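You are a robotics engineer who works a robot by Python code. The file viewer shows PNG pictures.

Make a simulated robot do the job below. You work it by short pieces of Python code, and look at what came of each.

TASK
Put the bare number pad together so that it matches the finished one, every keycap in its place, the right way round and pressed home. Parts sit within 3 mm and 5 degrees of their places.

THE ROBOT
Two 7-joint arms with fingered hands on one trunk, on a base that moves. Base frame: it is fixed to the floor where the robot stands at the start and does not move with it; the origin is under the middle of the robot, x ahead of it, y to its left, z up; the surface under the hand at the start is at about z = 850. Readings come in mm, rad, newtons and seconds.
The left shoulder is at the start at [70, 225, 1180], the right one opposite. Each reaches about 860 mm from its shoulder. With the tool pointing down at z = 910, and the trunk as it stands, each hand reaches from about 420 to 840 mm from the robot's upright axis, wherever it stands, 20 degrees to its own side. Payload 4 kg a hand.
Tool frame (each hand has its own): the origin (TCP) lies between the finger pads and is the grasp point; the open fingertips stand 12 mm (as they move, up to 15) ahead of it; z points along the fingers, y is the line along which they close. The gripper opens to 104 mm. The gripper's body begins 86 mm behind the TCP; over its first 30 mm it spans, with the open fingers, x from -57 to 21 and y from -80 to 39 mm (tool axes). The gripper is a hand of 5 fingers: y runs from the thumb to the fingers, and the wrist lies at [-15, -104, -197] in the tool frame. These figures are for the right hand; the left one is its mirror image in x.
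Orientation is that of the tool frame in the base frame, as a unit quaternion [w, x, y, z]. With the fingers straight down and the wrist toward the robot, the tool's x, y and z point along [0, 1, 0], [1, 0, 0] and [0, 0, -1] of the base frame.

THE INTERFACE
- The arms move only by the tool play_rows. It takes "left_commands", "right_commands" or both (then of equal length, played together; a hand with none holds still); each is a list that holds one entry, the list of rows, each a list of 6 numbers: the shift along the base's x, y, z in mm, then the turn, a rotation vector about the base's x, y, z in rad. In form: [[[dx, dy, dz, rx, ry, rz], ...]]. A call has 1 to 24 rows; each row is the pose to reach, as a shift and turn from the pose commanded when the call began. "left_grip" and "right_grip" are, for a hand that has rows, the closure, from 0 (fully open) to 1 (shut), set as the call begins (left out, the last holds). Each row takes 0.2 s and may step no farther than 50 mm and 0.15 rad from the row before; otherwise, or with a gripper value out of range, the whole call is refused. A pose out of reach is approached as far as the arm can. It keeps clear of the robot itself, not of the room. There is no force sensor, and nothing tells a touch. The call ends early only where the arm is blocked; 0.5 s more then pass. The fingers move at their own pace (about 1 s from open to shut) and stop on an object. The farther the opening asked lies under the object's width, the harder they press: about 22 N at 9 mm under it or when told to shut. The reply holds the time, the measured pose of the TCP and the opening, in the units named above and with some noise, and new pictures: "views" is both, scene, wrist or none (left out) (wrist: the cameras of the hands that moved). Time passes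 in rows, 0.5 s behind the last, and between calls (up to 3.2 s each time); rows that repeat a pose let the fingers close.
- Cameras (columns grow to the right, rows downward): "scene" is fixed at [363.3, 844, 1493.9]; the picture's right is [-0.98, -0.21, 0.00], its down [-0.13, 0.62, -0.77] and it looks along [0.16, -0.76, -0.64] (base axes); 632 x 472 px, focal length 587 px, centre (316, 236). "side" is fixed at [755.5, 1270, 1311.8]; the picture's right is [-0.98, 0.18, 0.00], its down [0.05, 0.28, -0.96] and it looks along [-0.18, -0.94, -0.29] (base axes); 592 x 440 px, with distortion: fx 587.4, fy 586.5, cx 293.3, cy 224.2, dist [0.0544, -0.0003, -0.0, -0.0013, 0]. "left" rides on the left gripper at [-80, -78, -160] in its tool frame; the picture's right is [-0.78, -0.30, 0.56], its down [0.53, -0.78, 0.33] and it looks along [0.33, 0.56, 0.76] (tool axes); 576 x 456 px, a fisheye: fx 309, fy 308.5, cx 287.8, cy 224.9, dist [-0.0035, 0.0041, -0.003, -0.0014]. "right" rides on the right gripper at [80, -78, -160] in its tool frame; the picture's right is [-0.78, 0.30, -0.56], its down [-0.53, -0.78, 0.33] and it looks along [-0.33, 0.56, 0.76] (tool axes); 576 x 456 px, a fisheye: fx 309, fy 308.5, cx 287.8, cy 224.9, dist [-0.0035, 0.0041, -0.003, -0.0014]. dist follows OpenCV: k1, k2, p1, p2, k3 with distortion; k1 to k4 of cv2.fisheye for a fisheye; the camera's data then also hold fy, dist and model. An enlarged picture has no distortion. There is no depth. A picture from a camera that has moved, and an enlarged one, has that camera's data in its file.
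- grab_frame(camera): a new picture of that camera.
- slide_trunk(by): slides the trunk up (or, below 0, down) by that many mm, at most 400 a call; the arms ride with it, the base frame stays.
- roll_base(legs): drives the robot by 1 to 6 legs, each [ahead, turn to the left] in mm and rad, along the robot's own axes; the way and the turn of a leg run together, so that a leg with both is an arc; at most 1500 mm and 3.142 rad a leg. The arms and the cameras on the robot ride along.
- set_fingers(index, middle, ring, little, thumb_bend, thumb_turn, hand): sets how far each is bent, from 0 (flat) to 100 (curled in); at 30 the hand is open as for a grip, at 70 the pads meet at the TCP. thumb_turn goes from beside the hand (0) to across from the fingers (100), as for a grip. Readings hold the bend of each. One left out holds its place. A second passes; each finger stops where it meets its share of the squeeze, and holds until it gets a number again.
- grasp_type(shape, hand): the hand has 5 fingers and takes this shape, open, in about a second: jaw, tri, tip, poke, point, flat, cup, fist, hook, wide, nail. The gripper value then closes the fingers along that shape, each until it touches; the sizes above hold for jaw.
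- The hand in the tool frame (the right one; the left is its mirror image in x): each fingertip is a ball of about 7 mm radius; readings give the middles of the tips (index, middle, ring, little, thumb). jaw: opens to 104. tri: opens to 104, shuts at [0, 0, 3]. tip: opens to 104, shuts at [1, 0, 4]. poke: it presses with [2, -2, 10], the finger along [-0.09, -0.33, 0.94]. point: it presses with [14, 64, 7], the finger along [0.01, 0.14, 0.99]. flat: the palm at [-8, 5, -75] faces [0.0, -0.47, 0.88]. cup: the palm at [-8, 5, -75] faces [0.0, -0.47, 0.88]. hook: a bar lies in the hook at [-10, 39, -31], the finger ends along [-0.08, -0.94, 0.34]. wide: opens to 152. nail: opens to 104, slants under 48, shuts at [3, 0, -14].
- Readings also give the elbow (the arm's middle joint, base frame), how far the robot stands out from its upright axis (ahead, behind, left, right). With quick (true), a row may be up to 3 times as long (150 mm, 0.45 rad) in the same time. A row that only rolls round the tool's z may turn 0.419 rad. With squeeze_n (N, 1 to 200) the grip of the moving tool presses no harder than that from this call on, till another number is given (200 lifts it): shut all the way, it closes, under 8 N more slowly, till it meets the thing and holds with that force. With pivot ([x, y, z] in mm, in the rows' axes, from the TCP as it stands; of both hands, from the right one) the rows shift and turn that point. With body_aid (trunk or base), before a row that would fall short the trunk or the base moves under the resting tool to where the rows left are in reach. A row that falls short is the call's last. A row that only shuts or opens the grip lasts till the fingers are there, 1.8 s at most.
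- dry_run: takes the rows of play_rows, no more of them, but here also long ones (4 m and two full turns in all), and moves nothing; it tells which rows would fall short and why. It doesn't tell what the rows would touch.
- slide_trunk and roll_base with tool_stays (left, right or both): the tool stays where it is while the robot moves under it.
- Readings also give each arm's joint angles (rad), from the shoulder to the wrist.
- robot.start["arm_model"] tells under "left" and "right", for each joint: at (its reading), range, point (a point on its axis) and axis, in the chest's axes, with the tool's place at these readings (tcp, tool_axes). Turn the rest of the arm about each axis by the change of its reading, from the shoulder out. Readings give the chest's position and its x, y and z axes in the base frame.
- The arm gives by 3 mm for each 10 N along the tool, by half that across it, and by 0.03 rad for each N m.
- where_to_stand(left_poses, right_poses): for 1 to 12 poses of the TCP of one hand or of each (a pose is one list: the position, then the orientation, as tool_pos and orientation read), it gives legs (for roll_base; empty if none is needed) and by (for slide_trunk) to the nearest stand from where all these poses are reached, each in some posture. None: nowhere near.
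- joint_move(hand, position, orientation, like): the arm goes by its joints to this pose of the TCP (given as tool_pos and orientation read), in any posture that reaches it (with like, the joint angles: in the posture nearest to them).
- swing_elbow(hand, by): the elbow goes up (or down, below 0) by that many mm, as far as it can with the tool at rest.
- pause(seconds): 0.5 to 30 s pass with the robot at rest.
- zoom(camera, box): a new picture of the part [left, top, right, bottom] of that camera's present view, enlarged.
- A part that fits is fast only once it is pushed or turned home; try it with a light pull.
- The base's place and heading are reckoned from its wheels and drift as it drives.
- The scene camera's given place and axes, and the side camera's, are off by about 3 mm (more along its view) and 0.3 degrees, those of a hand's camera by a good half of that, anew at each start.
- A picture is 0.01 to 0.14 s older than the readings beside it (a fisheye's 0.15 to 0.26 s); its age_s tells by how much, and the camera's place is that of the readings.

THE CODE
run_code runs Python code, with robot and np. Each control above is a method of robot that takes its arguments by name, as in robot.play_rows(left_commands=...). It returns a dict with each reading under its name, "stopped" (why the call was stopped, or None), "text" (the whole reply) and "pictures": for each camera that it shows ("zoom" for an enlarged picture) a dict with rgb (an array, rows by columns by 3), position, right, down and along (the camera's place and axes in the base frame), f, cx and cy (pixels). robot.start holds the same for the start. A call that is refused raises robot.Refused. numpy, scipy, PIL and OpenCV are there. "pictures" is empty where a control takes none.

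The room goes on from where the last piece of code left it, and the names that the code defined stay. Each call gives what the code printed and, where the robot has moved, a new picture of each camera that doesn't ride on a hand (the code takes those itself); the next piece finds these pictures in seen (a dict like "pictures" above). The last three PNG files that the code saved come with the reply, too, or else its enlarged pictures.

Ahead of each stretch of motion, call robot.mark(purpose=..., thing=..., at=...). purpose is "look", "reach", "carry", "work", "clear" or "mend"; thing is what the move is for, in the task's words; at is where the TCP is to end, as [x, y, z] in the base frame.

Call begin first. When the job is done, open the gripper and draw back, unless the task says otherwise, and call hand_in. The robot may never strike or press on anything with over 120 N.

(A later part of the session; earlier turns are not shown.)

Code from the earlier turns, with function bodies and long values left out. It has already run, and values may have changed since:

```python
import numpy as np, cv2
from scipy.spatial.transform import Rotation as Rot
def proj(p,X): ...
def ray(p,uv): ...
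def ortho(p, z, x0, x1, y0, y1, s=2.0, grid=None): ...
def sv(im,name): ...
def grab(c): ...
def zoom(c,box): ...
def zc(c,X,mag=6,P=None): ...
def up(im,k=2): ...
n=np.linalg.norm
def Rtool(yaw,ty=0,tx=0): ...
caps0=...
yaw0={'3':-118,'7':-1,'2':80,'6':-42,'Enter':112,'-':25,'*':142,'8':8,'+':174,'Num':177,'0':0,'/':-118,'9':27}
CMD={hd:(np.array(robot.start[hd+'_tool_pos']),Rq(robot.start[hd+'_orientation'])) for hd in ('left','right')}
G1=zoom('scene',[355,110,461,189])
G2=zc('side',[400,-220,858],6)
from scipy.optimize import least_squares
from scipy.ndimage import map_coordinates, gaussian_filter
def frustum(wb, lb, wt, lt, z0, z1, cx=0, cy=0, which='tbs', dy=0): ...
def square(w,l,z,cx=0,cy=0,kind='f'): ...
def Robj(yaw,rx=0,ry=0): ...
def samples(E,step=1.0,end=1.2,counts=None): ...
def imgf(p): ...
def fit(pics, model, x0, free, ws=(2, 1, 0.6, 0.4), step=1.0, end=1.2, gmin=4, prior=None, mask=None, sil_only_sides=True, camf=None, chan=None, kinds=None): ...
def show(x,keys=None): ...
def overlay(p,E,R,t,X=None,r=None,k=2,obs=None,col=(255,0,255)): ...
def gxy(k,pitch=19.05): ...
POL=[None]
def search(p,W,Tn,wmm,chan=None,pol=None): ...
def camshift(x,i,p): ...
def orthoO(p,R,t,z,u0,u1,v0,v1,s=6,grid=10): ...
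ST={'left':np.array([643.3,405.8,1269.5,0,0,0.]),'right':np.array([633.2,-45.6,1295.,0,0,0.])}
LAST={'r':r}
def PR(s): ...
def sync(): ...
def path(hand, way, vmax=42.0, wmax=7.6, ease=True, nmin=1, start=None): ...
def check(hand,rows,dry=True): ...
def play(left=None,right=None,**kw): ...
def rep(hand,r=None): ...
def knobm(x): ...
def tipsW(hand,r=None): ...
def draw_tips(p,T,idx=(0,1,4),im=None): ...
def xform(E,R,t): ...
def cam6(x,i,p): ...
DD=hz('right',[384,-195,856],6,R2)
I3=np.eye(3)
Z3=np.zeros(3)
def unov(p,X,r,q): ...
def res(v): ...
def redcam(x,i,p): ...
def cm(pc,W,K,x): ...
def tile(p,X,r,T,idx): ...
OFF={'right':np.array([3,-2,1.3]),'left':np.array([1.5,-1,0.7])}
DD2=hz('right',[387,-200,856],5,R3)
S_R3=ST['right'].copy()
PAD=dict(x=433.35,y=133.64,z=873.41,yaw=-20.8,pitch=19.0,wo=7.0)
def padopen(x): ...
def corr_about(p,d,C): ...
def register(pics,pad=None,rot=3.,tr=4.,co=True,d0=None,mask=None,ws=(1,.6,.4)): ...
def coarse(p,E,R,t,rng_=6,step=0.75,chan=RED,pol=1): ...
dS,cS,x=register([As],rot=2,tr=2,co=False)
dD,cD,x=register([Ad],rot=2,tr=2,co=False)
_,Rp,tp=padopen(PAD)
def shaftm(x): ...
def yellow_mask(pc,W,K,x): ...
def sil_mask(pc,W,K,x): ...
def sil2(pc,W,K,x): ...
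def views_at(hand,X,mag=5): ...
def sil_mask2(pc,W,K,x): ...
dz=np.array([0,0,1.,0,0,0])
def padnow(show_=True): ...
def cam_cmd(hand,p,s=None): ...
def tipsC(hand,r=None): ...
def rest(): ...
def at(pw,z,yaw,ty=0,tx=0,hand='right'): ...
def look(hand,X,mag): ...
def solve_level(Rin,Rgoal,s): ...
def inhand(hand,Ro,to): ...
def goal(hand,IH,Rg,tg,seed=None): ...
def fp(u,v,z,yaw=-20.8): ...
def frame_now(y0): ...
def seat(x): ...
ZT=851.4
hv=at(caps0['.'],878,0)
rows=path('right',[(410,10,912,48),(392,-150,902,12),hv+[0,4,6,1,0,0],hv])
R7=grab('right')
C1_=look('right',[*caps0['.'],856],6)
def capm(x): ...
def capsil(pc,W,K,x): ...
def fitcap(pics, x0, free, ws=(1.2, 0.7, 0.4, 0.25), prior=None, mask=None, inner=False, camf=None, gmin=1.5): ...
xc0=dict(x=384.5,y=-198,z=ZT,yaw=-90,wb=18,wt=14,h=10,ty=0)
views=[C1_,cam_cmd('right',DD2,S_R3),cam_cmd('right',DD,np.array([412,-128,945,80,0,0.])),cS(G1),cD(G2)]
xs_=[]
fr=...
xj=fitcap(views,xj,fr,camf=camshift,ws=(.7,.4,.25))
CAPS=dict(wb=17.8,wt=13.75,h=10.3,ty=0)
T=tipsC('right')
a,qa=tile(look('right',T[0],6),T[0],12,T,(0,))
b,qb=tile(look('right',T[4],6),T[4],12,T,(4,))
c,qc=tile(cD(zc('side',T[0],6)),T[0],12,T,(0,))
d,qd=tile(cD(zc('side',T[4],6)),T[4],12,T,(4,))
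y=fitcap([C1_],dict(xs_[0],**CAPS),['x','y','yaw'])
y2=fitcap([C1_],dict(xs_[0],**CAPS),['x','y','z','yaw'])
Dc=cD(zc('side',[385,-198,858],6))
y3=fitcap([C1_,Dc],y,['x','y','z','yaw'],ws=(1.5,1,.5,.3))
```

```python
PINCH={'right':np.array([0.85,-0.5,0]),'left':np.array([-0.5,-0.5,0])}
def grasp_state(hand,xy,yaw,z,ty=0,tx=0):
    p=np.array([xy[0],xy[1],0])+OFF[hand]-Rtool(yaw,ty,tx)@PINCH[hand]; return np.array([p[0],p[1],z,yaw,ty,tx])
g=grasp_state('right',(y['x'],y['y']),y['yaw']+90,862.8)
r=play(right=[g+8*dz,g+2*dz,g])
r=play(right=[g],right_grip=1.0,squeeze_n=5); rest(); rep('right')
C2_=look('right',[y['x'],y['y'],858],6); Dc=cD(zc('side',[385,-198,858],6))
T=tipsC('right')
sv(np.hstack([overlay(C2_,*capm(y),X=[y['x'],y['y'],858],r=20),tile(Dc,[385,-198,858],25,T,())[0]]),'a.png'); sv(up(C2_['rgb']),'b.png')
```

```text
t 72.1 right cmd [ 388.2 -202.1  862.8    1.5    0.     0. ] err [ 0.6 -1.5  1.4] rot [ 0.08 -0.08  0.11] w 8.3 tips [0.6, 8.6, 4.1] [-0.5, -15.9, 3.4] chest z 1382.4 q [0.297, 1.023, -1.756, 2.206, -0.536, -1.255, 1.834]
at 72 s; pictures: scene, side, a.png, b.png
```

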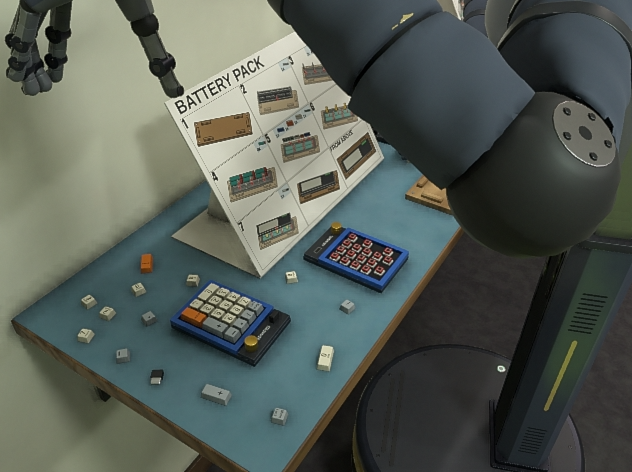

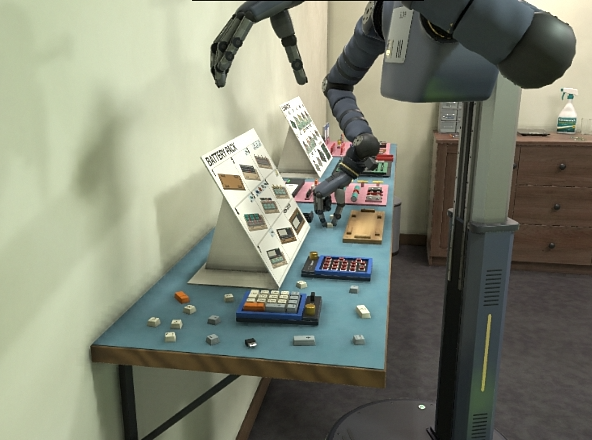

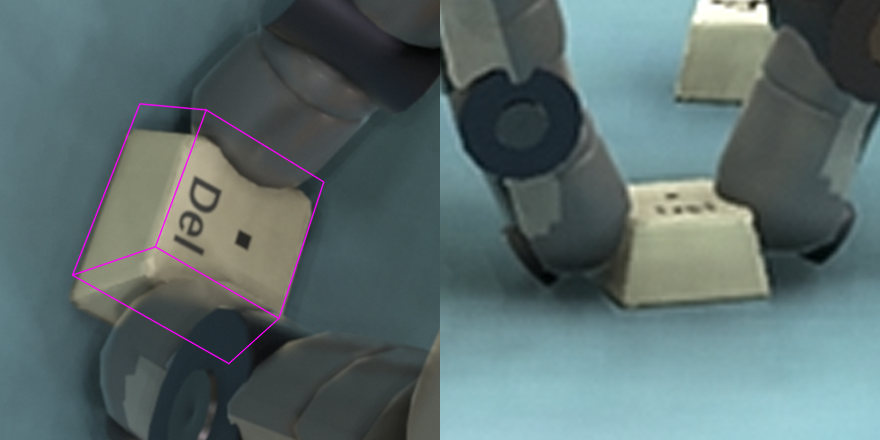

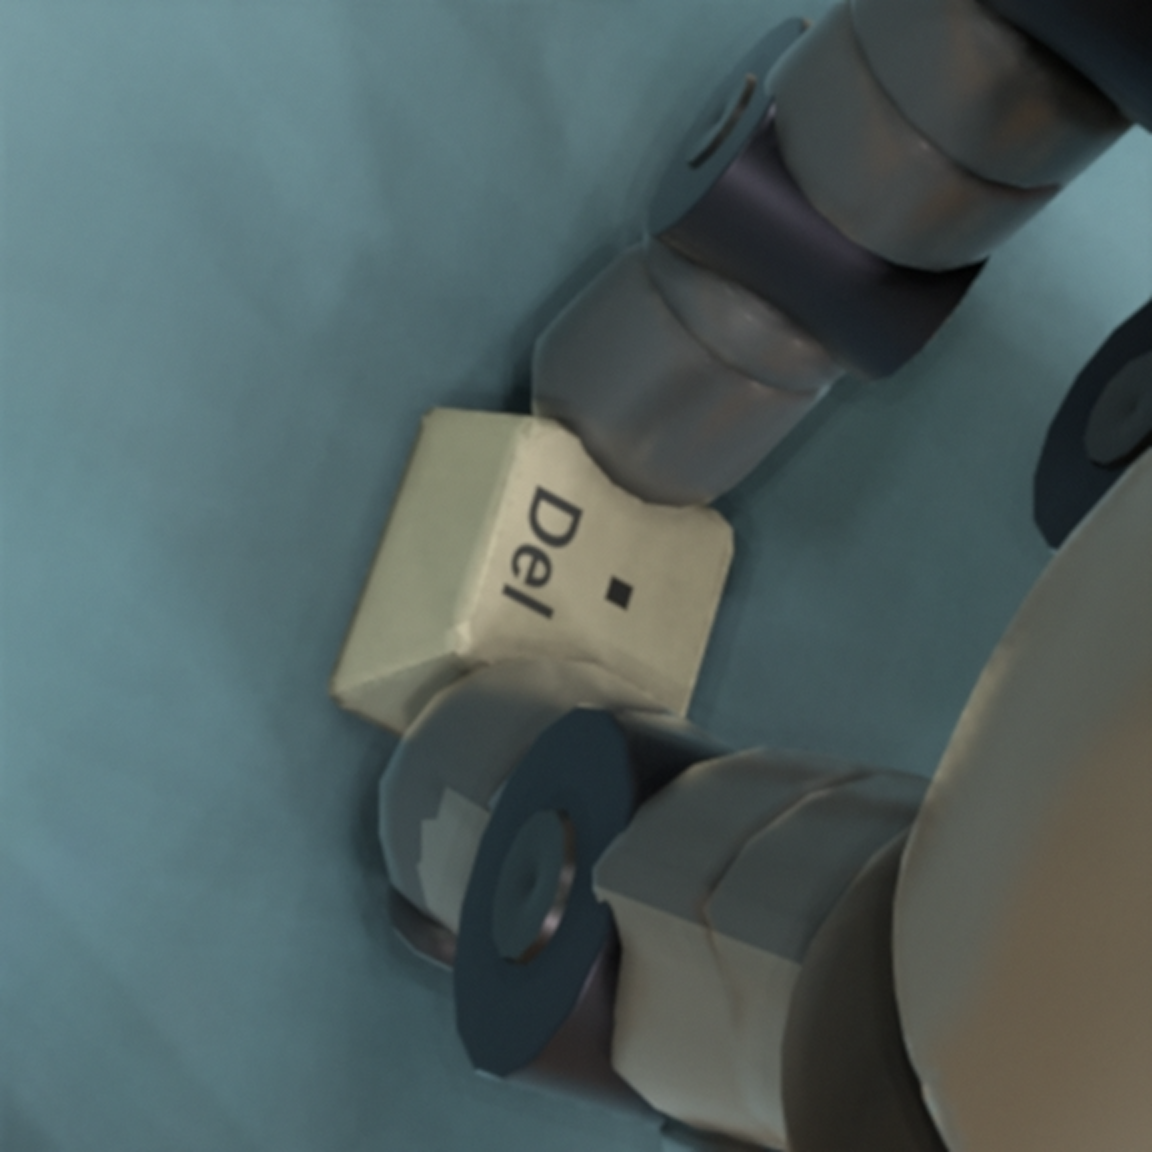

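```python
def skeleton(hand):
    r=LAST['r']; t=np.array(r[hand+'_fingertips']); sx=1 if hand=='right' else -1; p,R=CMD[hand]; f=lambda v:np.array(v,float)*[sx,1,1]
    i=t[0]+[0,1.0,0]; th=t[4]+f([1.3,0,0])
    segs=[(i,i+f([.5,9,-17]),8.0),(i+f([.5,9,-17]),i+f([3,22,-42]),10),(i+f([3,22,-42]),f([10,15,-88]),11),(th,th+f([0,-8,-19]),8.6),(th+f([0,-8,-19]),th+f([0,-20,-48]),11.5),(th+f([0,-20,-48]),f([0,-45,-95]),20),
          (f([-12,28,-36]),f([-48,28,-55]),12),(f([-10,-4,-46]),f([-12,28,-36]),10)]
    return [(R@a+p-OFF[hand],R@b+p-OFF[hand],r_) for a,b,r_ in segs]
def occl(hand):
    SK=skeleton(hand)
    def m(pc,W,K,x):
        ok=np.ones(len(W),bool); d=pc['position']-W; d/=n(d,axis=1)[:,None]
        for a,b,r_ in SK:
            for c in np.linspace(a,b,7):
                t=np.maximum(((c-W)*d).sum(1),0); ok&=n(W+d*t[:,None]-c,axis=1)>r_
        return ok
    return m
def seek(p,x,mask=None,rng_=4,step=.5):
    s_,dx,dy=coarse(p,*capm(x),rng_=rng_,step=step,chan=None); return dict(x,x=x['x']+dx,y=x['y']+dy)
y1=fitcap([C2_],seek(C2_,dict(y,rx=0,ry=0)),['x','y','yaw'],mask=occl('right')); print(show(y1))
y2=fitcap([C2_],y1,['x','y','yaw','rx','ry'],mask=occl('right'),prior=dict(rx=(0,2),ry=(0,2))); print(show(y2))
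_,Rc,tc=capm(y1); IH=inhand('right',Rc,tc); print(IH[1])
ZH=PAD['z']-3.9   # cap bottom when home (first guess)
def sockW(k,z): return np.r_[(tp+Rp@[*gxy(k,PAD['pitch']),0])[:2],z]
def capgoal(hand,k,z,seed,IH): return goal(hand,IH,Robj(PAD['yaw']),sockW(k,z),seed)
hv=capgoal('right','.',879,[69,0,0],IH); print(hv)
s=ST['right'].copy()
robot.mark(purpose='carry',thing='keycap . (Del)',at=[float(hv[0]),float(hv[1]),float(hv[2]-6)])
rows=path('right',[s+[0,1,14,0,0,0],(385,-150,897,16),(388,20,908,52),hv+[-1,-8,10,-1,0,0],hv],vmax=36); print(check('right',rows))
r=play(right=rows); rest(); rep('right')
X=sockW('.',882); C3_=look('right',X,6); Ph=look('right',[415,135,873],2.4)
sv(np.hstack([overlay(C2_,*capm(y1),X=[y['x'],y['y'],858],r=18,obs=y1['_obs'][0]),tile(C3_,X,22,T,())[0],tile(cS(zc('scene',X,6)),X,22,T,())[0],tile(cD(zc('side',X,6)),X,22,T,())[0]]),'a.png')
```

```text
{'x': 383.27, 'y': -198.17, 'z': 851.4, 'yaw': -86.59, 'wb': 17.8, 'wt': 13.75, 'h': 10.3, 'ty': 0.0, '_rms': 0.02, '_n': [47], 'rx': 0.0, 'ry': 0.0}
{'x': 383.59, 'y': -198.51, 'z': 851.4, 'yaw': -86.04, 'wb': 17.8, 'wt': 13.75, 'h': 10.3, 'ty': 0.0, '_rms': 0.01, '_n': [50], 'rx': 6.0, 'ry': 1.41}
[ 0.39551991 -2.81110708 13.3       ]
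[398.00261789 137.09405668 890.4         67.30459286   0.           0.        ]
rows 13 sign 21 wall 238 wrist 292..413 | every row is in reach
t 75.7 right cmd [398.  137.1 890.4  67.3   0.    0. ] err [1.9 0.3 1.3] rot [-0.05 -0.22 -0.04] w 0.0 tips [1.7, 1.5, 3.6] [0.4, -9.2, 4.4] chest z 1381.7 q [0.726, 0.166, -1.874, 1.864, 0.159, -1.018, 0.866]
at 76 s; pictures: scene, side, a.png
```

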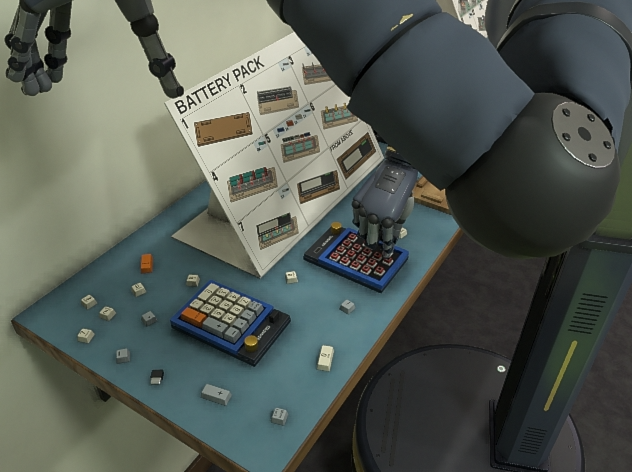

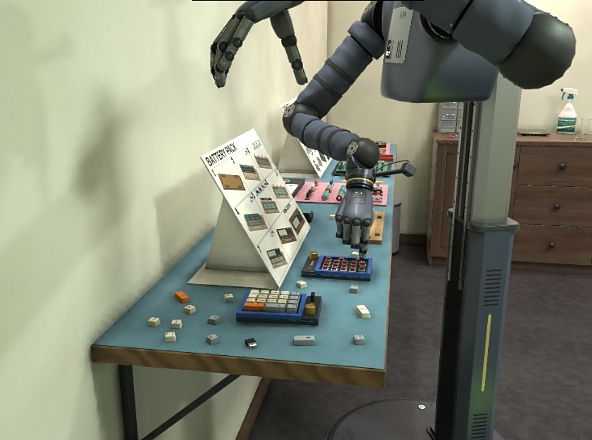

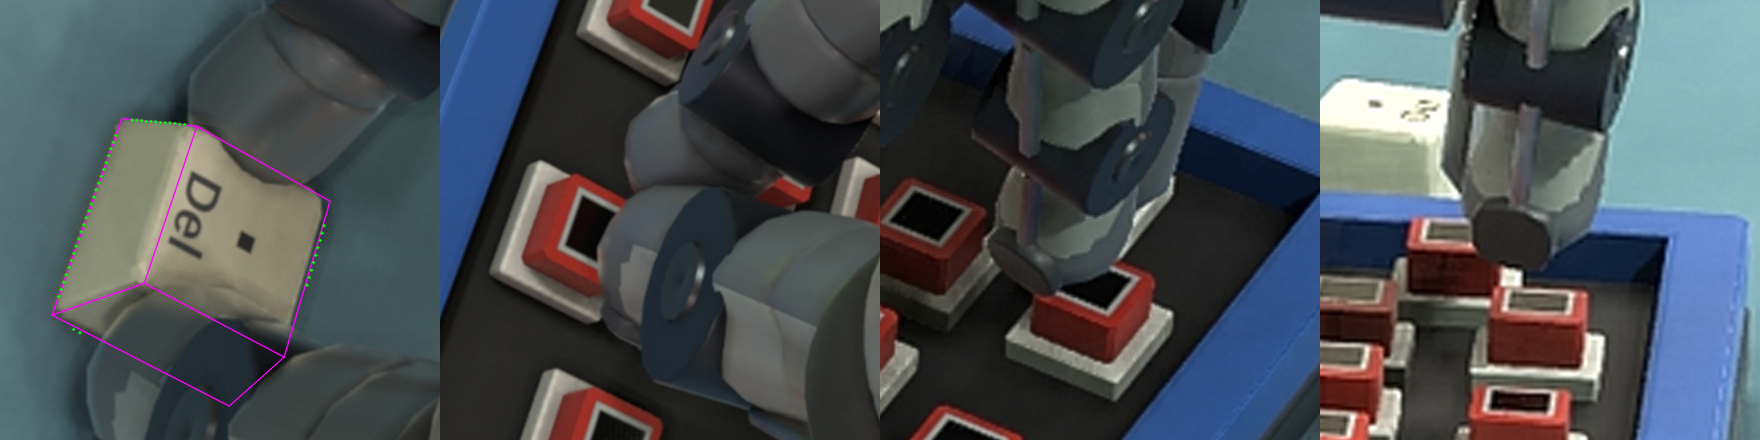

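```python
R8=grab('right'); sv(up(R8['rgb']),'a.png')
Dz=cD(zc('side',[395,50,858],6)); Sz=cS(zc('scene',[400,50,858],6))
sv(np.hstack([Dz['rgb'],Sz['rgb'][:444]]),'b.png')
P=cam_cmd('right',R8); sv(ortho(P,861.7,330,480,-40,130,5,10),'c.png')
```

```text
at 76 s; pictures: a.png, b.png, c.png
```

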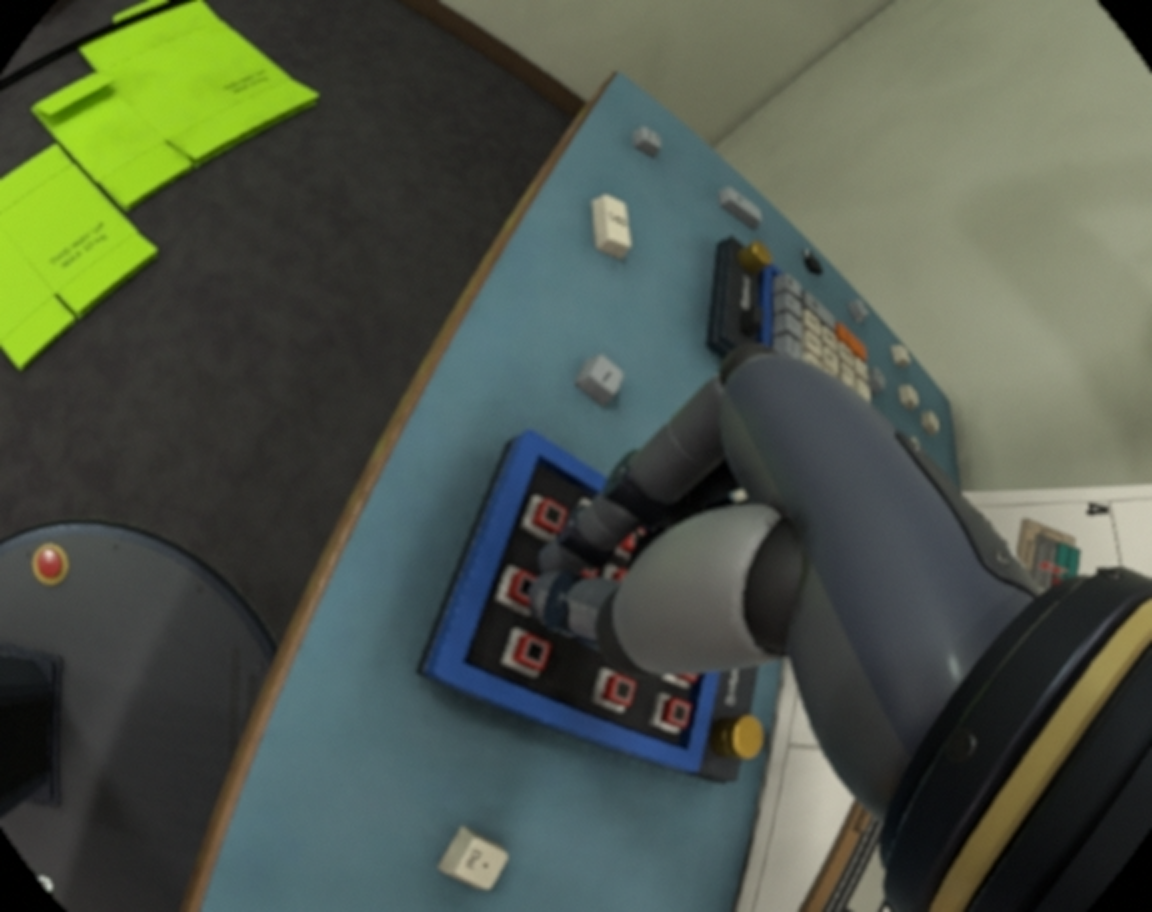

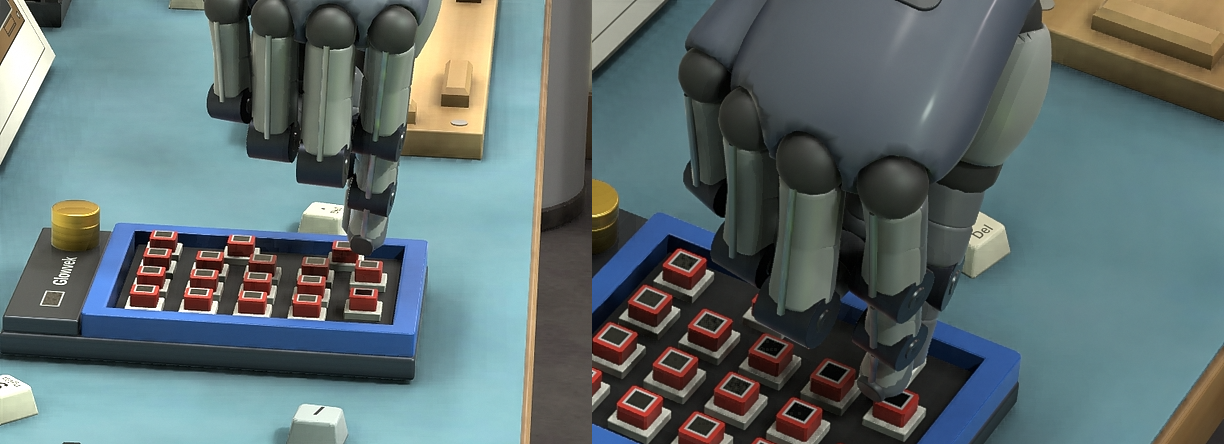

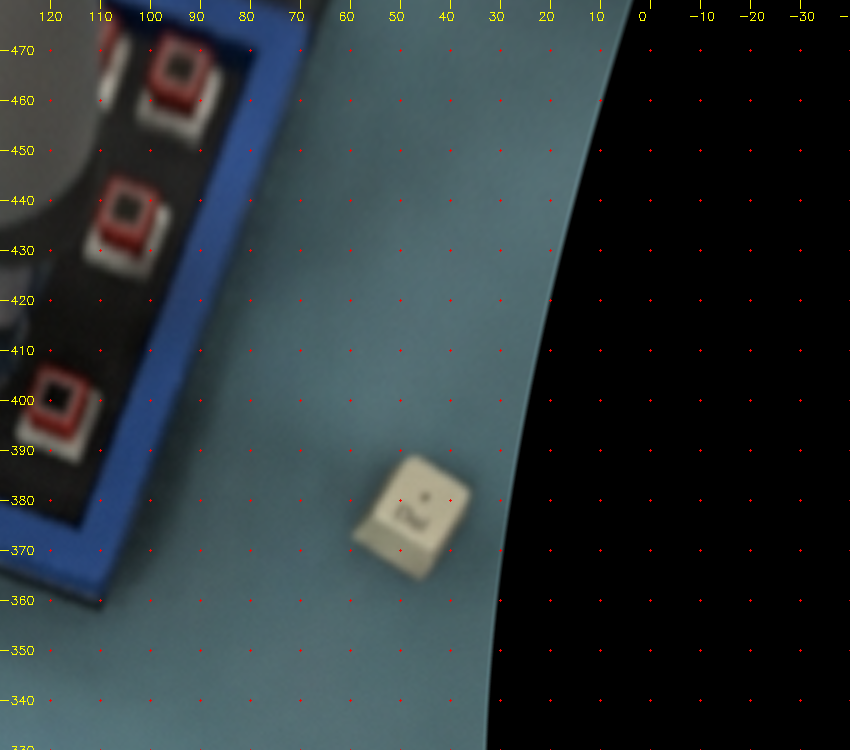

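```python
Cz=look('right',[379,46,856],5)
y=fitcap([Cz],seek(Cz,dict(x=379,y=45.5,z=ZT,yaw=-32,rx=0,ry=0,**CAPS)),['x','y','yaw'],ws=(2,1.2,.7,.4)); print(show(y))
PINCH['right']=np.array([0.85,-2.3,0])
g=grasp_state('right',(y['x'],y['y']),y['yaw']+90,862.2); s=ST['right'].copy()
robot.mark(purpose='mend',thing='keycap . (Del)',at=[float(v) for v in g[:3]])
rows=path('right',[s+[-3,-15,3,-2,0,0],g+[2,14,26,2,0,0],g+14*dz,g],vmax=22); print(check('right',rows))
r=play(right=rows,right_grip=0.70,squeeze_n=200); rest(); rep('right')
Cz=look('right',[y['x'],y['y'],858],6); y=fitcap([Cz],seek(Cz,y),['x','y','yaw'],mask=occl('right')); print(show(y))
_,Rc,tc=capm(y); print('cap in tool',inhand('right',Rc,tc)[1])
Ph=look('right',[433,133,873],3.); d,cR,x=register([Ph],rot=4); print(d.round(2),x['_n'],(cR(Ph)['position']-Ph['position']).round(2))
X=[y['x'],y['y'],858]
sv(np.hstack([overlay(Cz,*capm(y),X=X,r=25,obs=y['_obs'][0]),tile(cS(zc('scene',X,6)),X,30,T,())[0],tile(cD(zc('side',X,6)),X,30,T,())[0]]),'a.png')
```

```text
{'x': 380.26, 'y': 44.89, 'z': 851.4, 'yaw': -32.89, 'rx': 0.0, 'ry': 0.0, 'wb': 17.8, 'wt': 13.75, 'h': 10.3, 'ty': 0.0, '_rms': 0.09, '_n': [112]}
rows 7 sign 90 wall 323 wrist 363..405 | every row is in reach
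t 78.7 right cmd [384.3  42.8 862.2  57.1   0.    0. ] err [-0.1  1.3  1. ] rot [0.   0.   0.26] w 32.4 tips [0.1, 22.6, 4.0] [0.9, -23.1, 2.6] chest z 1381.5 q [0.609, 0.44, -1.906, 2.004, -0.105, -1.014, 1.031]
{'x': 381.52, 'y': 44.43, 'z': 851.4, 'yaw': -32.39, 'rx': 0.0, 'ry': 0.0, 'wb': 17.8, 'wt': 13.75, 'h': 10.3, 'ty': 0.0, '_rms': 0.1, '_n': [78]}
cap in tool [-0.45707533 -1.99835382 12.7       ]
[ 0.4  -0.04  0.51  3.51 -1.36  0.33] [285] [ 0.24 -0.61 -0.07]
at 79 s; pictures: scene, side, a.png
```

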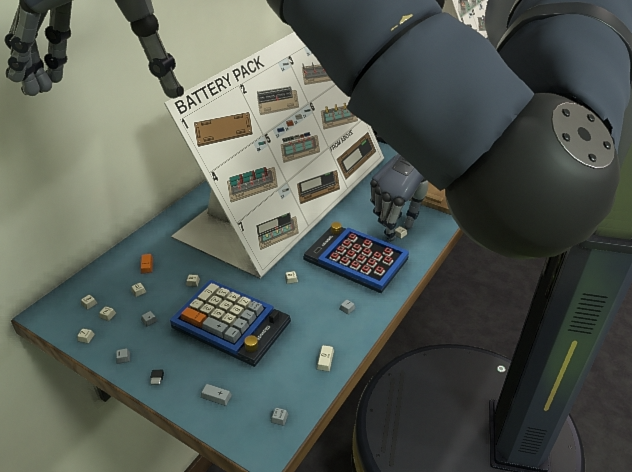

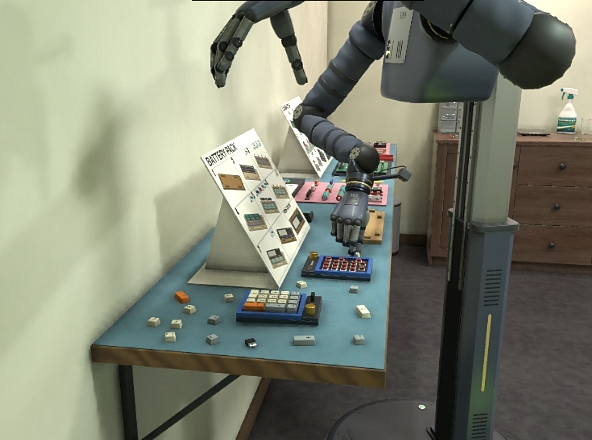

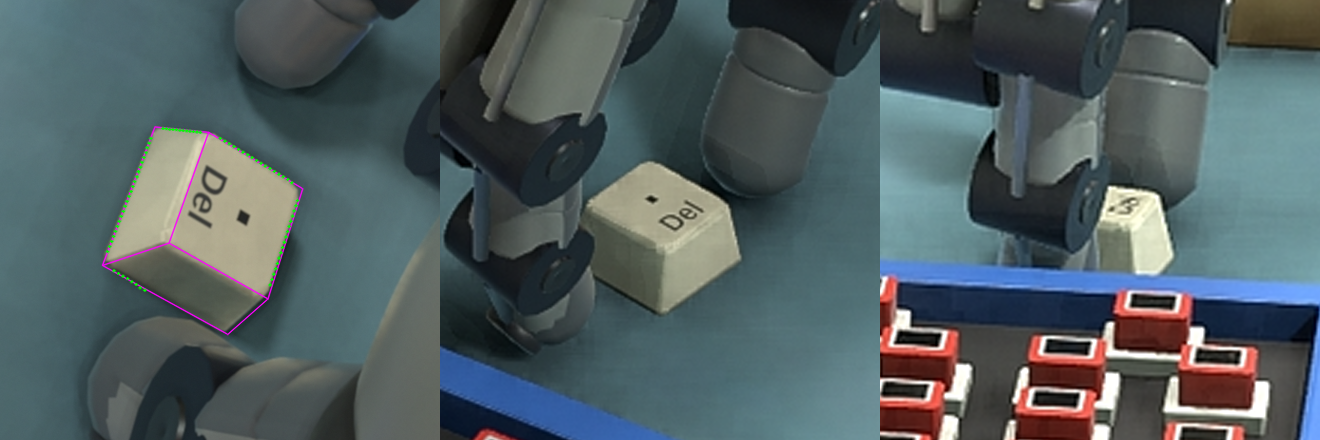

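```python
g=grasp_state('right',(y['x'],y['y']),y['yaw']+90,861.6)
r=play(right=[g],right_grip=1.0,squeeze_n=2); rep('right'); rest(); rep('right')
def meas_in(hand,y0,free=('x','y','yaw'),**kw):
    Cz=look(hand,[y0['x'],y0['y'],y0['z']+6],6); y=fitcap([Cz],y0,list(free),mask=occl(hand),**kw); _,Rc,tc=capm(y); return y,inhand(hand,Rc,tc),Cz
Cz=look('right',[y['x'],y['y'],858],6)
y1,IH,Ca=meas_in('right',seek(Cz,y,rng_=3)); print(show(y1),IH[1].round(2))
tiles=[overlay(Ca,*capm(y1),X=[y1['x'],y1['y'],857],r=16)]
r=play(right=[g+3*dz,g+8*dz]); 
for i in range(3):
    rest(); y2=dict(y1,z=y1['z']+8); Cb=look('right',[y2['x'],y2['y'],y2['z']+6],6); tiles.append(overlay(Cb,*capm(y2),X=[y1['x'],y1['y'],865],r=16))
    y3=fitcap([Cb],y2,['z'],mask=occl('right'),ws=(2,1.2,.7,.4)); y4=fitcap([Cb],y3,['x','y','z','yaw','rx','ry'],mask=occl('right'),prior=dict(rx=(0,3),ry=(0,3),x=(y2['x'],.5),y=(y2['y'],.5)))
    print(LAST['r']['t'],LAST['r']['right_grip_width'],LAST['r']['right_fingertips'][0],LAST['r']['right_fingertips'][4],round(y3['z']-y2['z'],2),show(y4,['x','y','z','yaw','rx','ry','_rms']))
    if i==1 and abs(y3['z']-y2['z'])>1: break
sv(np.hstack(tiles),'a.png')
```

```text
t 79.3 right cmd [385.6  42.3 861.6  57.6   0.    0. ] err [-0.5 -0.   2.2] rot [ 0.11 -0.03 -0.24] w 26.3 tips [0.1, 19.0, 3.8] [-0.4, -19.6, 2.1] chest z 1381.5 q [0.611, 0.442, -1.904, 2.004, -0.103, -1.011, 1.031]
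t 79.9 right cmd [385.6  42.3 861.6  57.6   0.    0. ] err [1.1 0.5 1. ] rot [ 0.22 -0.06 -0.24] w 8.5 tips [0.9, 10.6, 5.2] [0.0, -16.1, 2.6] chest z 1381.5 q [0.611, 0.442, -1.904, 2.005, -0.105, -1.011, 1.031]
{'x': 381.32, 'y': 45.0, 'z': 851.4, 'yaw': -31.5, 'rx': 0.0, 'ry': 0.0, 'wb': 17.8, 'wt': 13.75, 'h': 10.3, 'ty': 0.0, '_rms': 0.06, '_n': [58]} [ 1.32 -1.93 12.1 ]
81.3 11.7 [1.0, 10.6, 3.2] [0.0, -16.1, 2.6] -0.66 {'x': 381.49, 'y': 44.86, 'z': 857.45, 'yaw': -33.59, 'rx': -4.87, 'ry': -0.38, '_rms': 0.01}
81.8 11.7 [1.0, 10.6, 3.2] [0.0, -16.1, 2.6] -0.66 {'x': 381.49, 'y': 44.86, 'z': 857.46, 'yaw': -33.57, 'rx': -4.86, 'ry': -0.36, '_rms': 0.01}
82.3 11.7 [1.0, 10.6, 3.2] [0.0, -16.1, 2.6] -0.66 {'x': 381.47, 'y': 44.86, 'z': 857.47, 'yaw': -33.63, 'rx': -4.97, 'ry': -0.45, '_rms': 0.01}
at 82 s; pictures: scene, side, a.png
```

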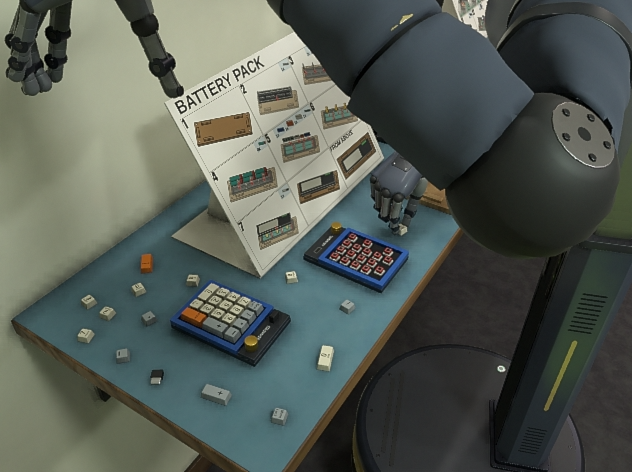

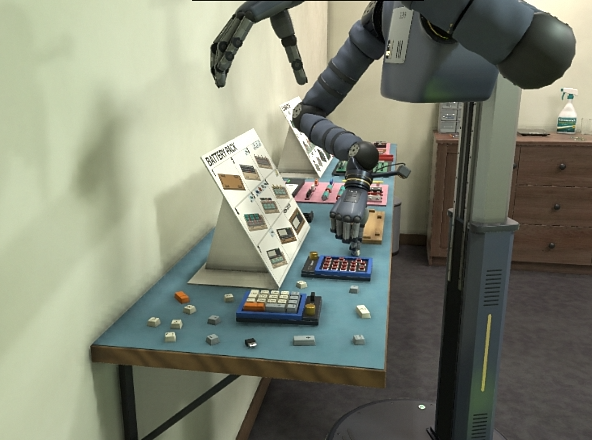

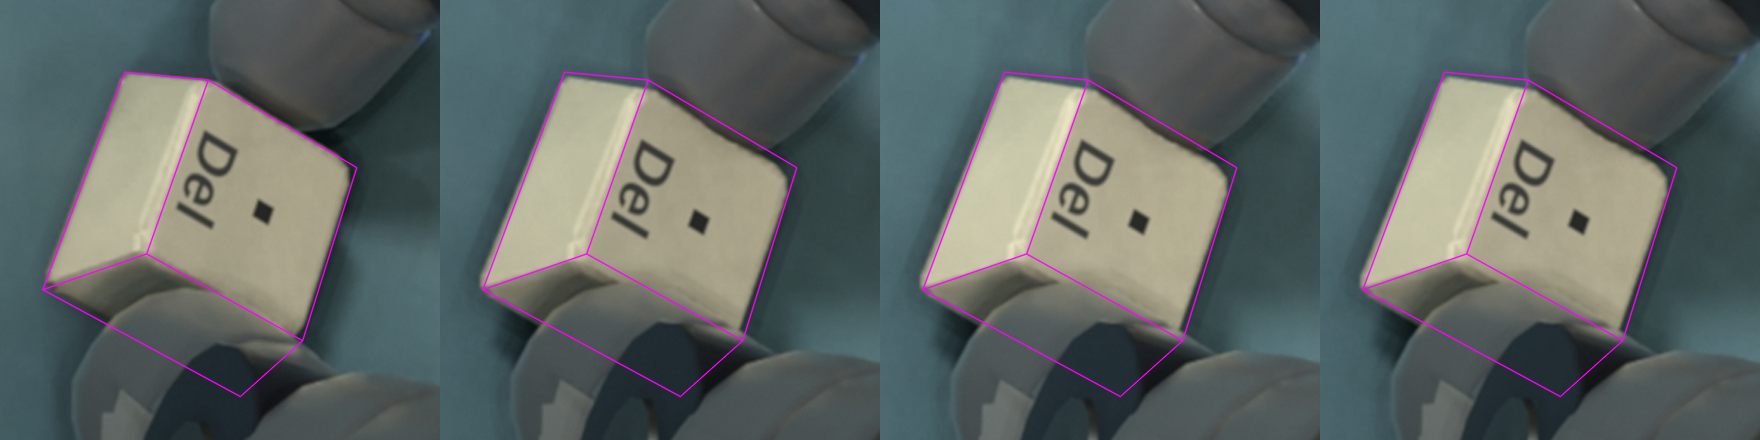

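```python
LONG={'+':dict(L=19.0),'Enter':dict(L=19.0),'0':dict(W=19.0)}
def cap_points(k,ref=None,refpose=None):
    x=dict(x=0,y=0,z=0,yaw=90,**CAPS,**LONG.get(k,{})); P,Tn,N1,N2,K,_=samples(capm(x)[0],0.5,1.6)
    M=dict(P=P,T=Tn,N1=N1,N2=N2,K=K,pol=np.zeros(len(P)))
    if ref is not None:
        _,R,t=capm(refpose); hw=(CAPS['wt']+x.get('W',0))/2-0.9; hl=(CAPS['wt']+x.get('L',0))/2-0.5; s=20
        im=orthoO(ref,R,t,CAPS['h'],-hw,hw,-hl,hl,s,0).astype(np.float32); g=gaussian_filter(im[...,0]*.5+im[...,1]*.5,1.5)
        bg=cv2.medianBlur(np.clip(g,0,255).astype(np.uint8),101).astype(float); rel=g/np.maximum(bg,1); lo=np.percentile(rel,0.5)
        cs,_=cv2.findContours((rel<(1+lo)/2).astype(np.uint8),cv2.RETR_LIST,cv2.CHAIN_APPROX_NONE); gy,gx=np.gradient(gaussian_filter(g,1.5)); PP=[];TT=[]
        for c in cs:
            c=c[:,0]
            if len(c)<20: continue
            for j,i in c[::5]:
                if min(i,j,g.shape[0]-1-i,g.shape[1]-1-j)<5: continue
                d=np.array([gx[i,j],-gy[i,j]]); 
                if n(d)<0.5: continue
                d/=n(d); PP.append([-hw+(j+.5)/s,hl-(i+.5)/s,CAPS['h']]); TT.append([-d[1],d[0],0])
        PP=np.array(PP); TT=np.array(TT); POL[0]=1
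        for it in range(2):
            uv,nn,gg,ppm=search(ref,PP@R.T+t,TT@R.T,0.15,chan=(.5,.5,0)); d_=ray(ref,uv); nz=R[:,2]; o=t+nz*CAPS['h']
            X=ref['position']+d_*(((o-ref['position'])@nz)/(d_@nz))[:,None]; ok=gg>2; PP=((X-t)@R)[ok]; TT=TT[ok]
        POL[0]=None; u_=np.tile([0,0,1.],(len(PP),1))
        M=dict(P=np.vstack([P,PP]),T=np.vstack([Tn,TT]),N1=np.vstack([N1,u_]),N2=np.vstack([N2,u_]),K=np.r_[K,['l']*len(PP)])
    return M
def Rt_of(x): return Robj(x['yaw'],x.get('rx',0),x.get('ry',0)),np.array([x['x'],x['y'],x['z']])
def fitM(pics,M,x0,free,ws=(0.8,.5,.3,.2),mask=None,prior=None,wts=None,gmin=1.5):
    x={k:v for k,v in x0.items() if not k.startswith('_')}; x.setdefault('rx',0); x.setdefault('ry',0); leg=M['K']=='l'
    for w in ws:
        R,t=Rt_of(x); W=M['P']@R.T+t; Tn=M['T']@R.T; obs=[]
        for ip,p in enumerate(pics):
            v=p['position']-W; v/=n(v,axis=1)[:,None]; f1=(v*(M['N1']@R.T)).sum(1); f2=(v*(M['N2']@R.T)).sum(1)
            vis=((f1>0)!=(f2>0))|(leg&(f1>0.5)&(n(p['position']-t)<450))
            if mask: vis&=mask(p,W,M['K'],x)
            I=[];UV=[];NN=[];WT=[]
            for sel,ch,pol,ww in ((vis&~leg,None,None,w),(vis&leg,(.5,.5,0),1,min(w,.5))):
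                idx=np.where(sel)[0]
                if not len(idx): continue
                POL[0]=pol; uv,nn,g,ppm=search(p,W[idx],Tn[idx],ww,ch); POL[0]=None; k=g>gmin
                I.append(idx[k]); UV.append(uv[k]); NN.append(nn[k]); WT.append(np.minimum(g[k]/8,1)**.5/np.maximum(ppm[k],1)*(wts[ip] if wts else 1)*(0.8 if pol else 1))
            obs.append((np.concatenate(I),np.vstack(UV),np.vstack(NN),np.concatenate(WT)) if I else (np.zeros(0,int),None,None,None))
        def res(v):
            xx=dict(x); xx.update(zip(free,v)); R,t=Rt_of(xx); r=[]
            for p,(idx,uv,nn,wt) in zip(pics,obs):
                if len(idx): r.append(((proj(p,M['P'][idx]@R.T+t)-uv)*nn).sum(1)*wt)
            r=np.concatenate(r); c=max(0.06,w/3); r=np.sign(r)*c*np.sqrt(np.log1p((r/c)**2))
            return np.r_[r,[(xx[k]-m)/s_*0.2 for k,(m,s_) in (prior or {}).items()]]
        sol=least_squares(res,[x[k] for k in free],method='lm',max_nfev=200); x.update(zip(free,sol.x))
    x['_rms']=float(np.median(np.abs(sol.fun))*1.48); x['_n']=[len(o[0]) for o in obs]; x['_obs']=obs; return x
def legend_seek(p,M,x,rng_=3,step=0.2,mask=None):
    # sideways offset at which the legend's edges fit best
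    R,t=Rt_of(x); leg=M['K']=='l'; W=M['P'][leg]@R.T+t; m=np.cross(M['T'][leg],[0,0,1.])@R.T*0.12
    g=imgf(p)[...,:2].mean(2); D_=np.array([(a,b,0) for a in np.arange(-rng_,rng_+.01,step) for b in np.arange(-rng_,rng_+.01,step)])
    Wa=(W[None]+D_[:,None]).reshape(-1,3); mm=np.tile(m,(len(D_),1)); a=proj(p,Wa+mm); b=proj(p,Wa-mm)
    s=np.clip(map_coordinates(g,[a[:,1],a[:,0]],order=1,mode='nearest')-map_coordinates(g,[b[:,1],b[:,0]],order=1,mode='nearest'),-30,40).reshape(len(D_),-1).mean(1)
    i=s.argmax(); return dict(x,x=x['x']+D_[i,0],y=x['y']+D_[i,1]),s[i]
KS=['x','y','z','yaw','rx','ry','_rms','_n']; ALL6=KS[:6]
def ov(p,k,x,r=16,i=0):
    xx=dict(x,**CAPS,**LONG.get(k,{})); return overlay(p,*capm(xx),X=[x['x'],x['y'],x['z']+5],r=r,obs=x['_obs'][i] if '_obs' in x else None)
yr=fitcap([C1_],dict(xs_[0],**CAPS),['x','y','yaw']); M=cap_points('.',C1_,yr); print((M['K']=='l').sum())
print('ref',show(fitM([C1_],M,yr,ALL6),KS))
y5,sc=legend_seek(Cb,M,y2); y5=fitM([Cb],M,y5,ALL6,mask=occl('right')); print(sc,show(y5,KS))
X=[y5['x'],y5['y'],865]; Sz=cS(zc('scene',X,6)); Dz=cD(zc('side',X,6))
Ph=look('right',[433,133,873],3.); d,cR,x=register([Ph],rot=4); print(d.round(2))
y6,sc=legend_seek(cR(Cb),M,y5); y6=fitM([cR(Cb),Sz,Dz],M,y6,ALL6,mask=occl('right')); print(show(y6,KS))
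sv(np.hstack([ov(Cb,'.',y5),ov(cR(Cb),'.',y6),ov(Sz,'.',y6,i=1),ov(Dz,'.',y6,i=2)]),'a.png')
```

```text
156
ref {'x': 386.09, 'y': -198.2, 'z': 850.06, 'yaw': -88.57, 'rx': -0.16, 'ry': -0.2, '_rms': 0.02, '_n': [284]}
39.219982 {'x': 381.4, 'y': 44.8, 'z': 858.15, 'yaw': -33.22, 'rx': -1.76, 'ry': -0.01, '_rms': 0.02, '_n': [223]}
[ 1.38 -0.9   0.06  3.95 -1.88 -8.47]
{'x': 382.03, 'y': 44.42, 'z': 857.82, 'yaw': -33.82, 'rx': -1.81, 'ry': 0.33, '_rms': 0.03, '_n': [220, 40, 63]}
at 82 s; pictures: a.png
```

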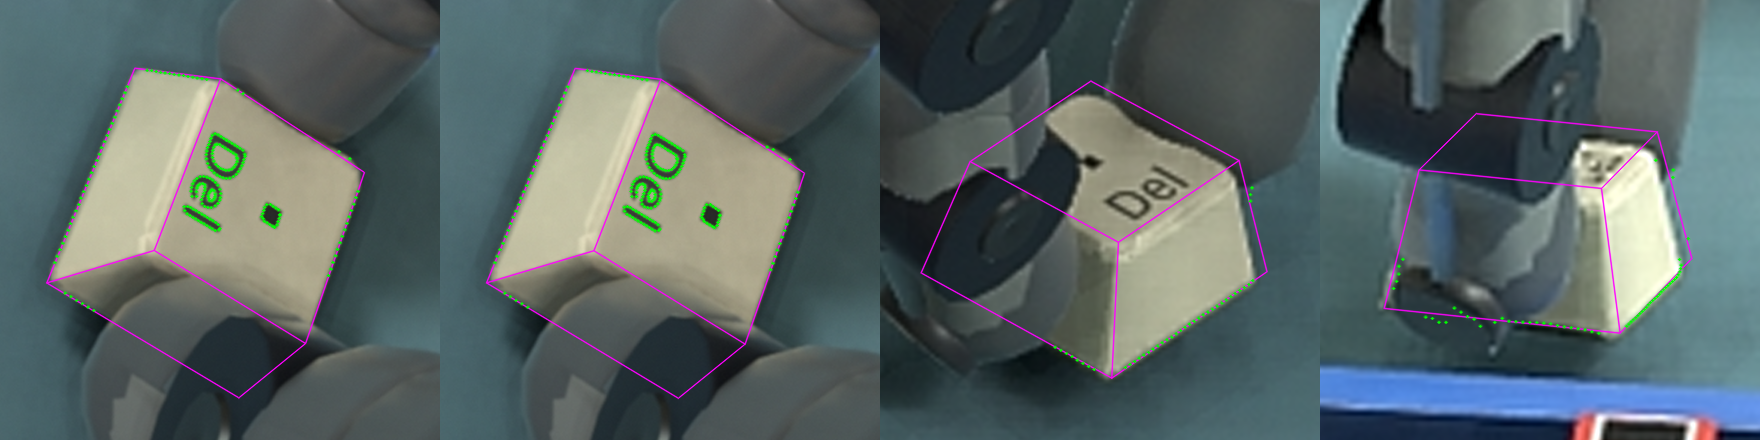

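```python
IH=inhand('right',*Rt_of(y5)); print(IH[1])
hv=capgoal('right','.',878.5,[69,0,0],IH); s=ST['right'].copy(); print(hv)
robot.mark(purpose='carry',thing='keycap . (Del)',at=[float(hv[0]),float(hv[1]),float(hv[2]-6)])
rows=path('right',[s+[1,10,20,1,0,0],hv+[-3,-25,8,-2,0,0],hv],vmax=20); print(check('right',rows))
r=play(right=rows); rest(); rep('right')
def pose_of(hand,IH):
    p0,Rt0=PR(ST[hand]); R=Rt0@IH[0]; t=p0-OFF[hand]+Rt0@IH[1]; e=Rot.from_matrix(R).as_euler('ZXY',degrees=True)
    return dict(x=t[0],y=t[1],z=t[2],yaw=(e[0]+90+180)%360-180,rx=e[1],ry=e[2])
def uvz(x,k): return ((np.array([x['x'],x['y'],x['z']])-sockW(k,PAD['z']))@Rp).round(2)
def at_pad(hand,k,M,IH,fixed=True):
    y0=pose_of(hand,IH); X=np.array([y0['x'],y0['y'],y0['z']+5])
    Ch=look(hand,X,6); Ph=look(hand,(X+tp*2)/3-[0,0,4],2.6)
    d,cR,x=register([Ph,Ch],rot=4,co=True,mask=occl(hand)); print('reg',d.round(2),x['_n'],round(x['_rms'],3))
    pc=cR(Ch); y1,sc=legend_seek(pc,M,y0); ya=fitM([pc],M,y1,ALL6,mask=occl(hand)); print('hand ',round(float(sc)),show(ya,KS[3:]),uvz(ya,k))
    Sz=cS(zc('scene',X,6)); Dz=cD(zc('side',X,6))
    yb=fitM([pc,Sz,Dz],M,ya,ALL6,mask=occl(hand),ws=(1.2,.8,.5,.3),wts=(0.5,1.5,1.5)); print('three',show(yb,KS[3:]),uvz(yb,k))
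    sv(np.hstack([ov(pc,k,yb,20),ov(Sz,k,yb,20,1),ov(Dz,k,yb,20,2)]),'a.png')
    return ya,yb,(pc,Sz,Dz)
ya,yb,pk=at_pad('right','.',M,IH)
```

```text
[ 1.14437881 -2.04778848 13.34855275]
[397.94354566 136.33041932 889.97686769  70.0271574   -1.75983385   0.01490624]
rows 8 sign 97 wall 323 wrist 361..413 | every row is in reach
t 84.9 right cmd [397.9 136.3 890.   70.   -1.8   0. ] err [ 1.7 -0.3  0.2] rot [-0.11  0.15 -0.18] w 11.7 tips [1.0, 10.6, 3.2] [0.0, -16.1, 2.6] chest z 1381.8 q [0.744, 0.157, -1.895, 1.862, 0.168, -1.011, 0.836]
reg [ 2.08 -0.13 -0.39  0.42  0.86 -6.43] [45, 44] 0.063
hand  40 {'yaw': -20.85, 'rx': -0.05, 'ry': 0.15, '_rms': 0.02, '_n': [218]} [-0.94  1.88  4.67]
three {'yaw': -19.99, 'rx': -0.57, 'ry': 3.96, '_rms': 0.04, '_n': [205, 48, 78]} [-1.63  1.65  4.77]
at 85 s; pictures: scene, side, a.png
```

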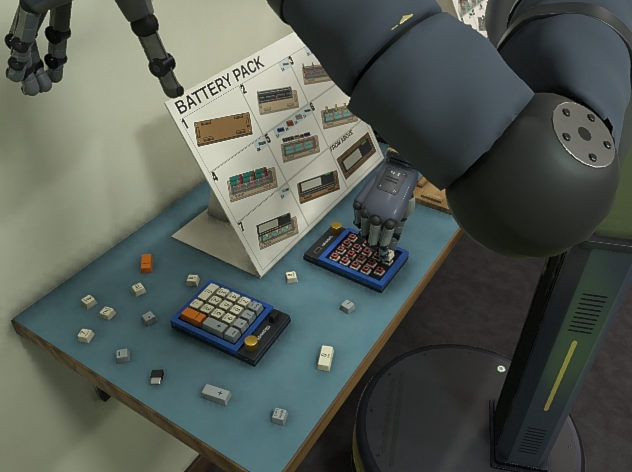

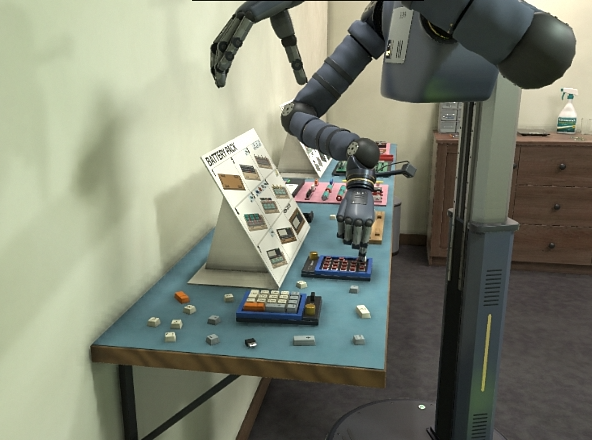

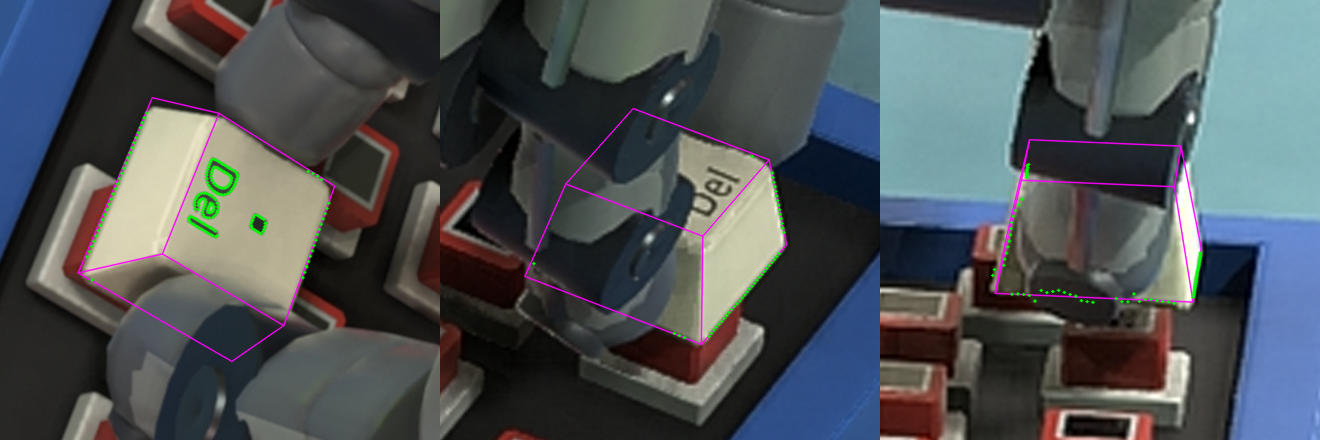

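```python
As=cS(zc('scene',[445,135,865],5.2)); Ad=cD(zc('side',[450,110,865],6))
Pold=Ph  # taken over the dropped cap, with most sockets in view
d,cRo,x=register([Pold],rot=4); print(d.round(2),x['_n'])
def frametop(x):
    E=square(x['w'],x['l'],x['h'],0,0,'o')+square(x['wi'],x['li'],x['h'],0,0,'i')
    return E,Robj(x['yaw']),np.array([x['x'],x['y'],x['z']])
def blue_mask(pc,W,K,x):
    E,R,t=frametop(x); Wl=(W-t)@R; c=np.where((K=='o')[:,None],-1,1)*np.where((np.abs(Wl[:,0])/x['w']>np.abs(Wl[:,1])/x['l'])[:,None],np.c_[np.sign(Wl[:,0]),0*Wl[:,0],0*Wl[:,0]],np.c_[0*Wl[:,0],np.sign(Wl[:,1]),0*Wl[:,0]])
    u=proj(pc,W+c@R.T*2.0); im=imgf(pc); col=np.stack([map_coordinates(im[...,k],[u[:,1],u[:,0]],order=1,mode='nearest') for k in range(3)],1)
    return col[:,2]>col[:,1]*1.3+5
FR=dict(x=433.45,y=133.3,z=861.4,yaw=-20.7,w=95.2,l=115,wi=80.5,li=99.7,h=8.4)
FR=fit([cRo(Pold),As,Ad],frametop,FR,['x','y','z','yaw','w','l','wi','li'],ws=(1,.6,.4),gmin=1.5,step=1.5,end=3,mask=blue_mask); print(show(FR),((np.array([FR['x'],FR['y'],FR['z']])-tp)@Rp).round(2))
y0=pose_of('right',IH); X=np.array([y0['x'],y0['y'],y0['z']+5]); Ph=look('right',(X+tp)/2-[0,0,4],2.2)
d,cR,x=register([Ph],rot=4,mask=occl('right')); print(d.round(2),x['_n'])
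sv(overlay(cR(Ph),xform(*frametop(FR))+xform(*padopen(PAD)),I3,Z3,obs=x['_obs'][0]),'a.png'); sv(overlay(cRo(Pold),*frametop(FR),obs=FR['_obs'][0]),'b.png')
```

```text
[ 1.38 -0.9   0.06  3.95 -1.88 -8.47] [300]
{'x': 433.57, 'y': 133.16, 'z': 861.42, 'yaw': -20.77, 'w': 95.7, 'l': 115.59, 'wi': 80.49, 'li': 99.6, 'h': 8.4, '_rms': 0.07, '_n': [339, 393, 433]} [  0.37   0.38 -11.99]
[ 2.23  0.03 -0.51  6.82  1.06 -1.71] [45]
at 85 s; pictures: a.png, b.png
```

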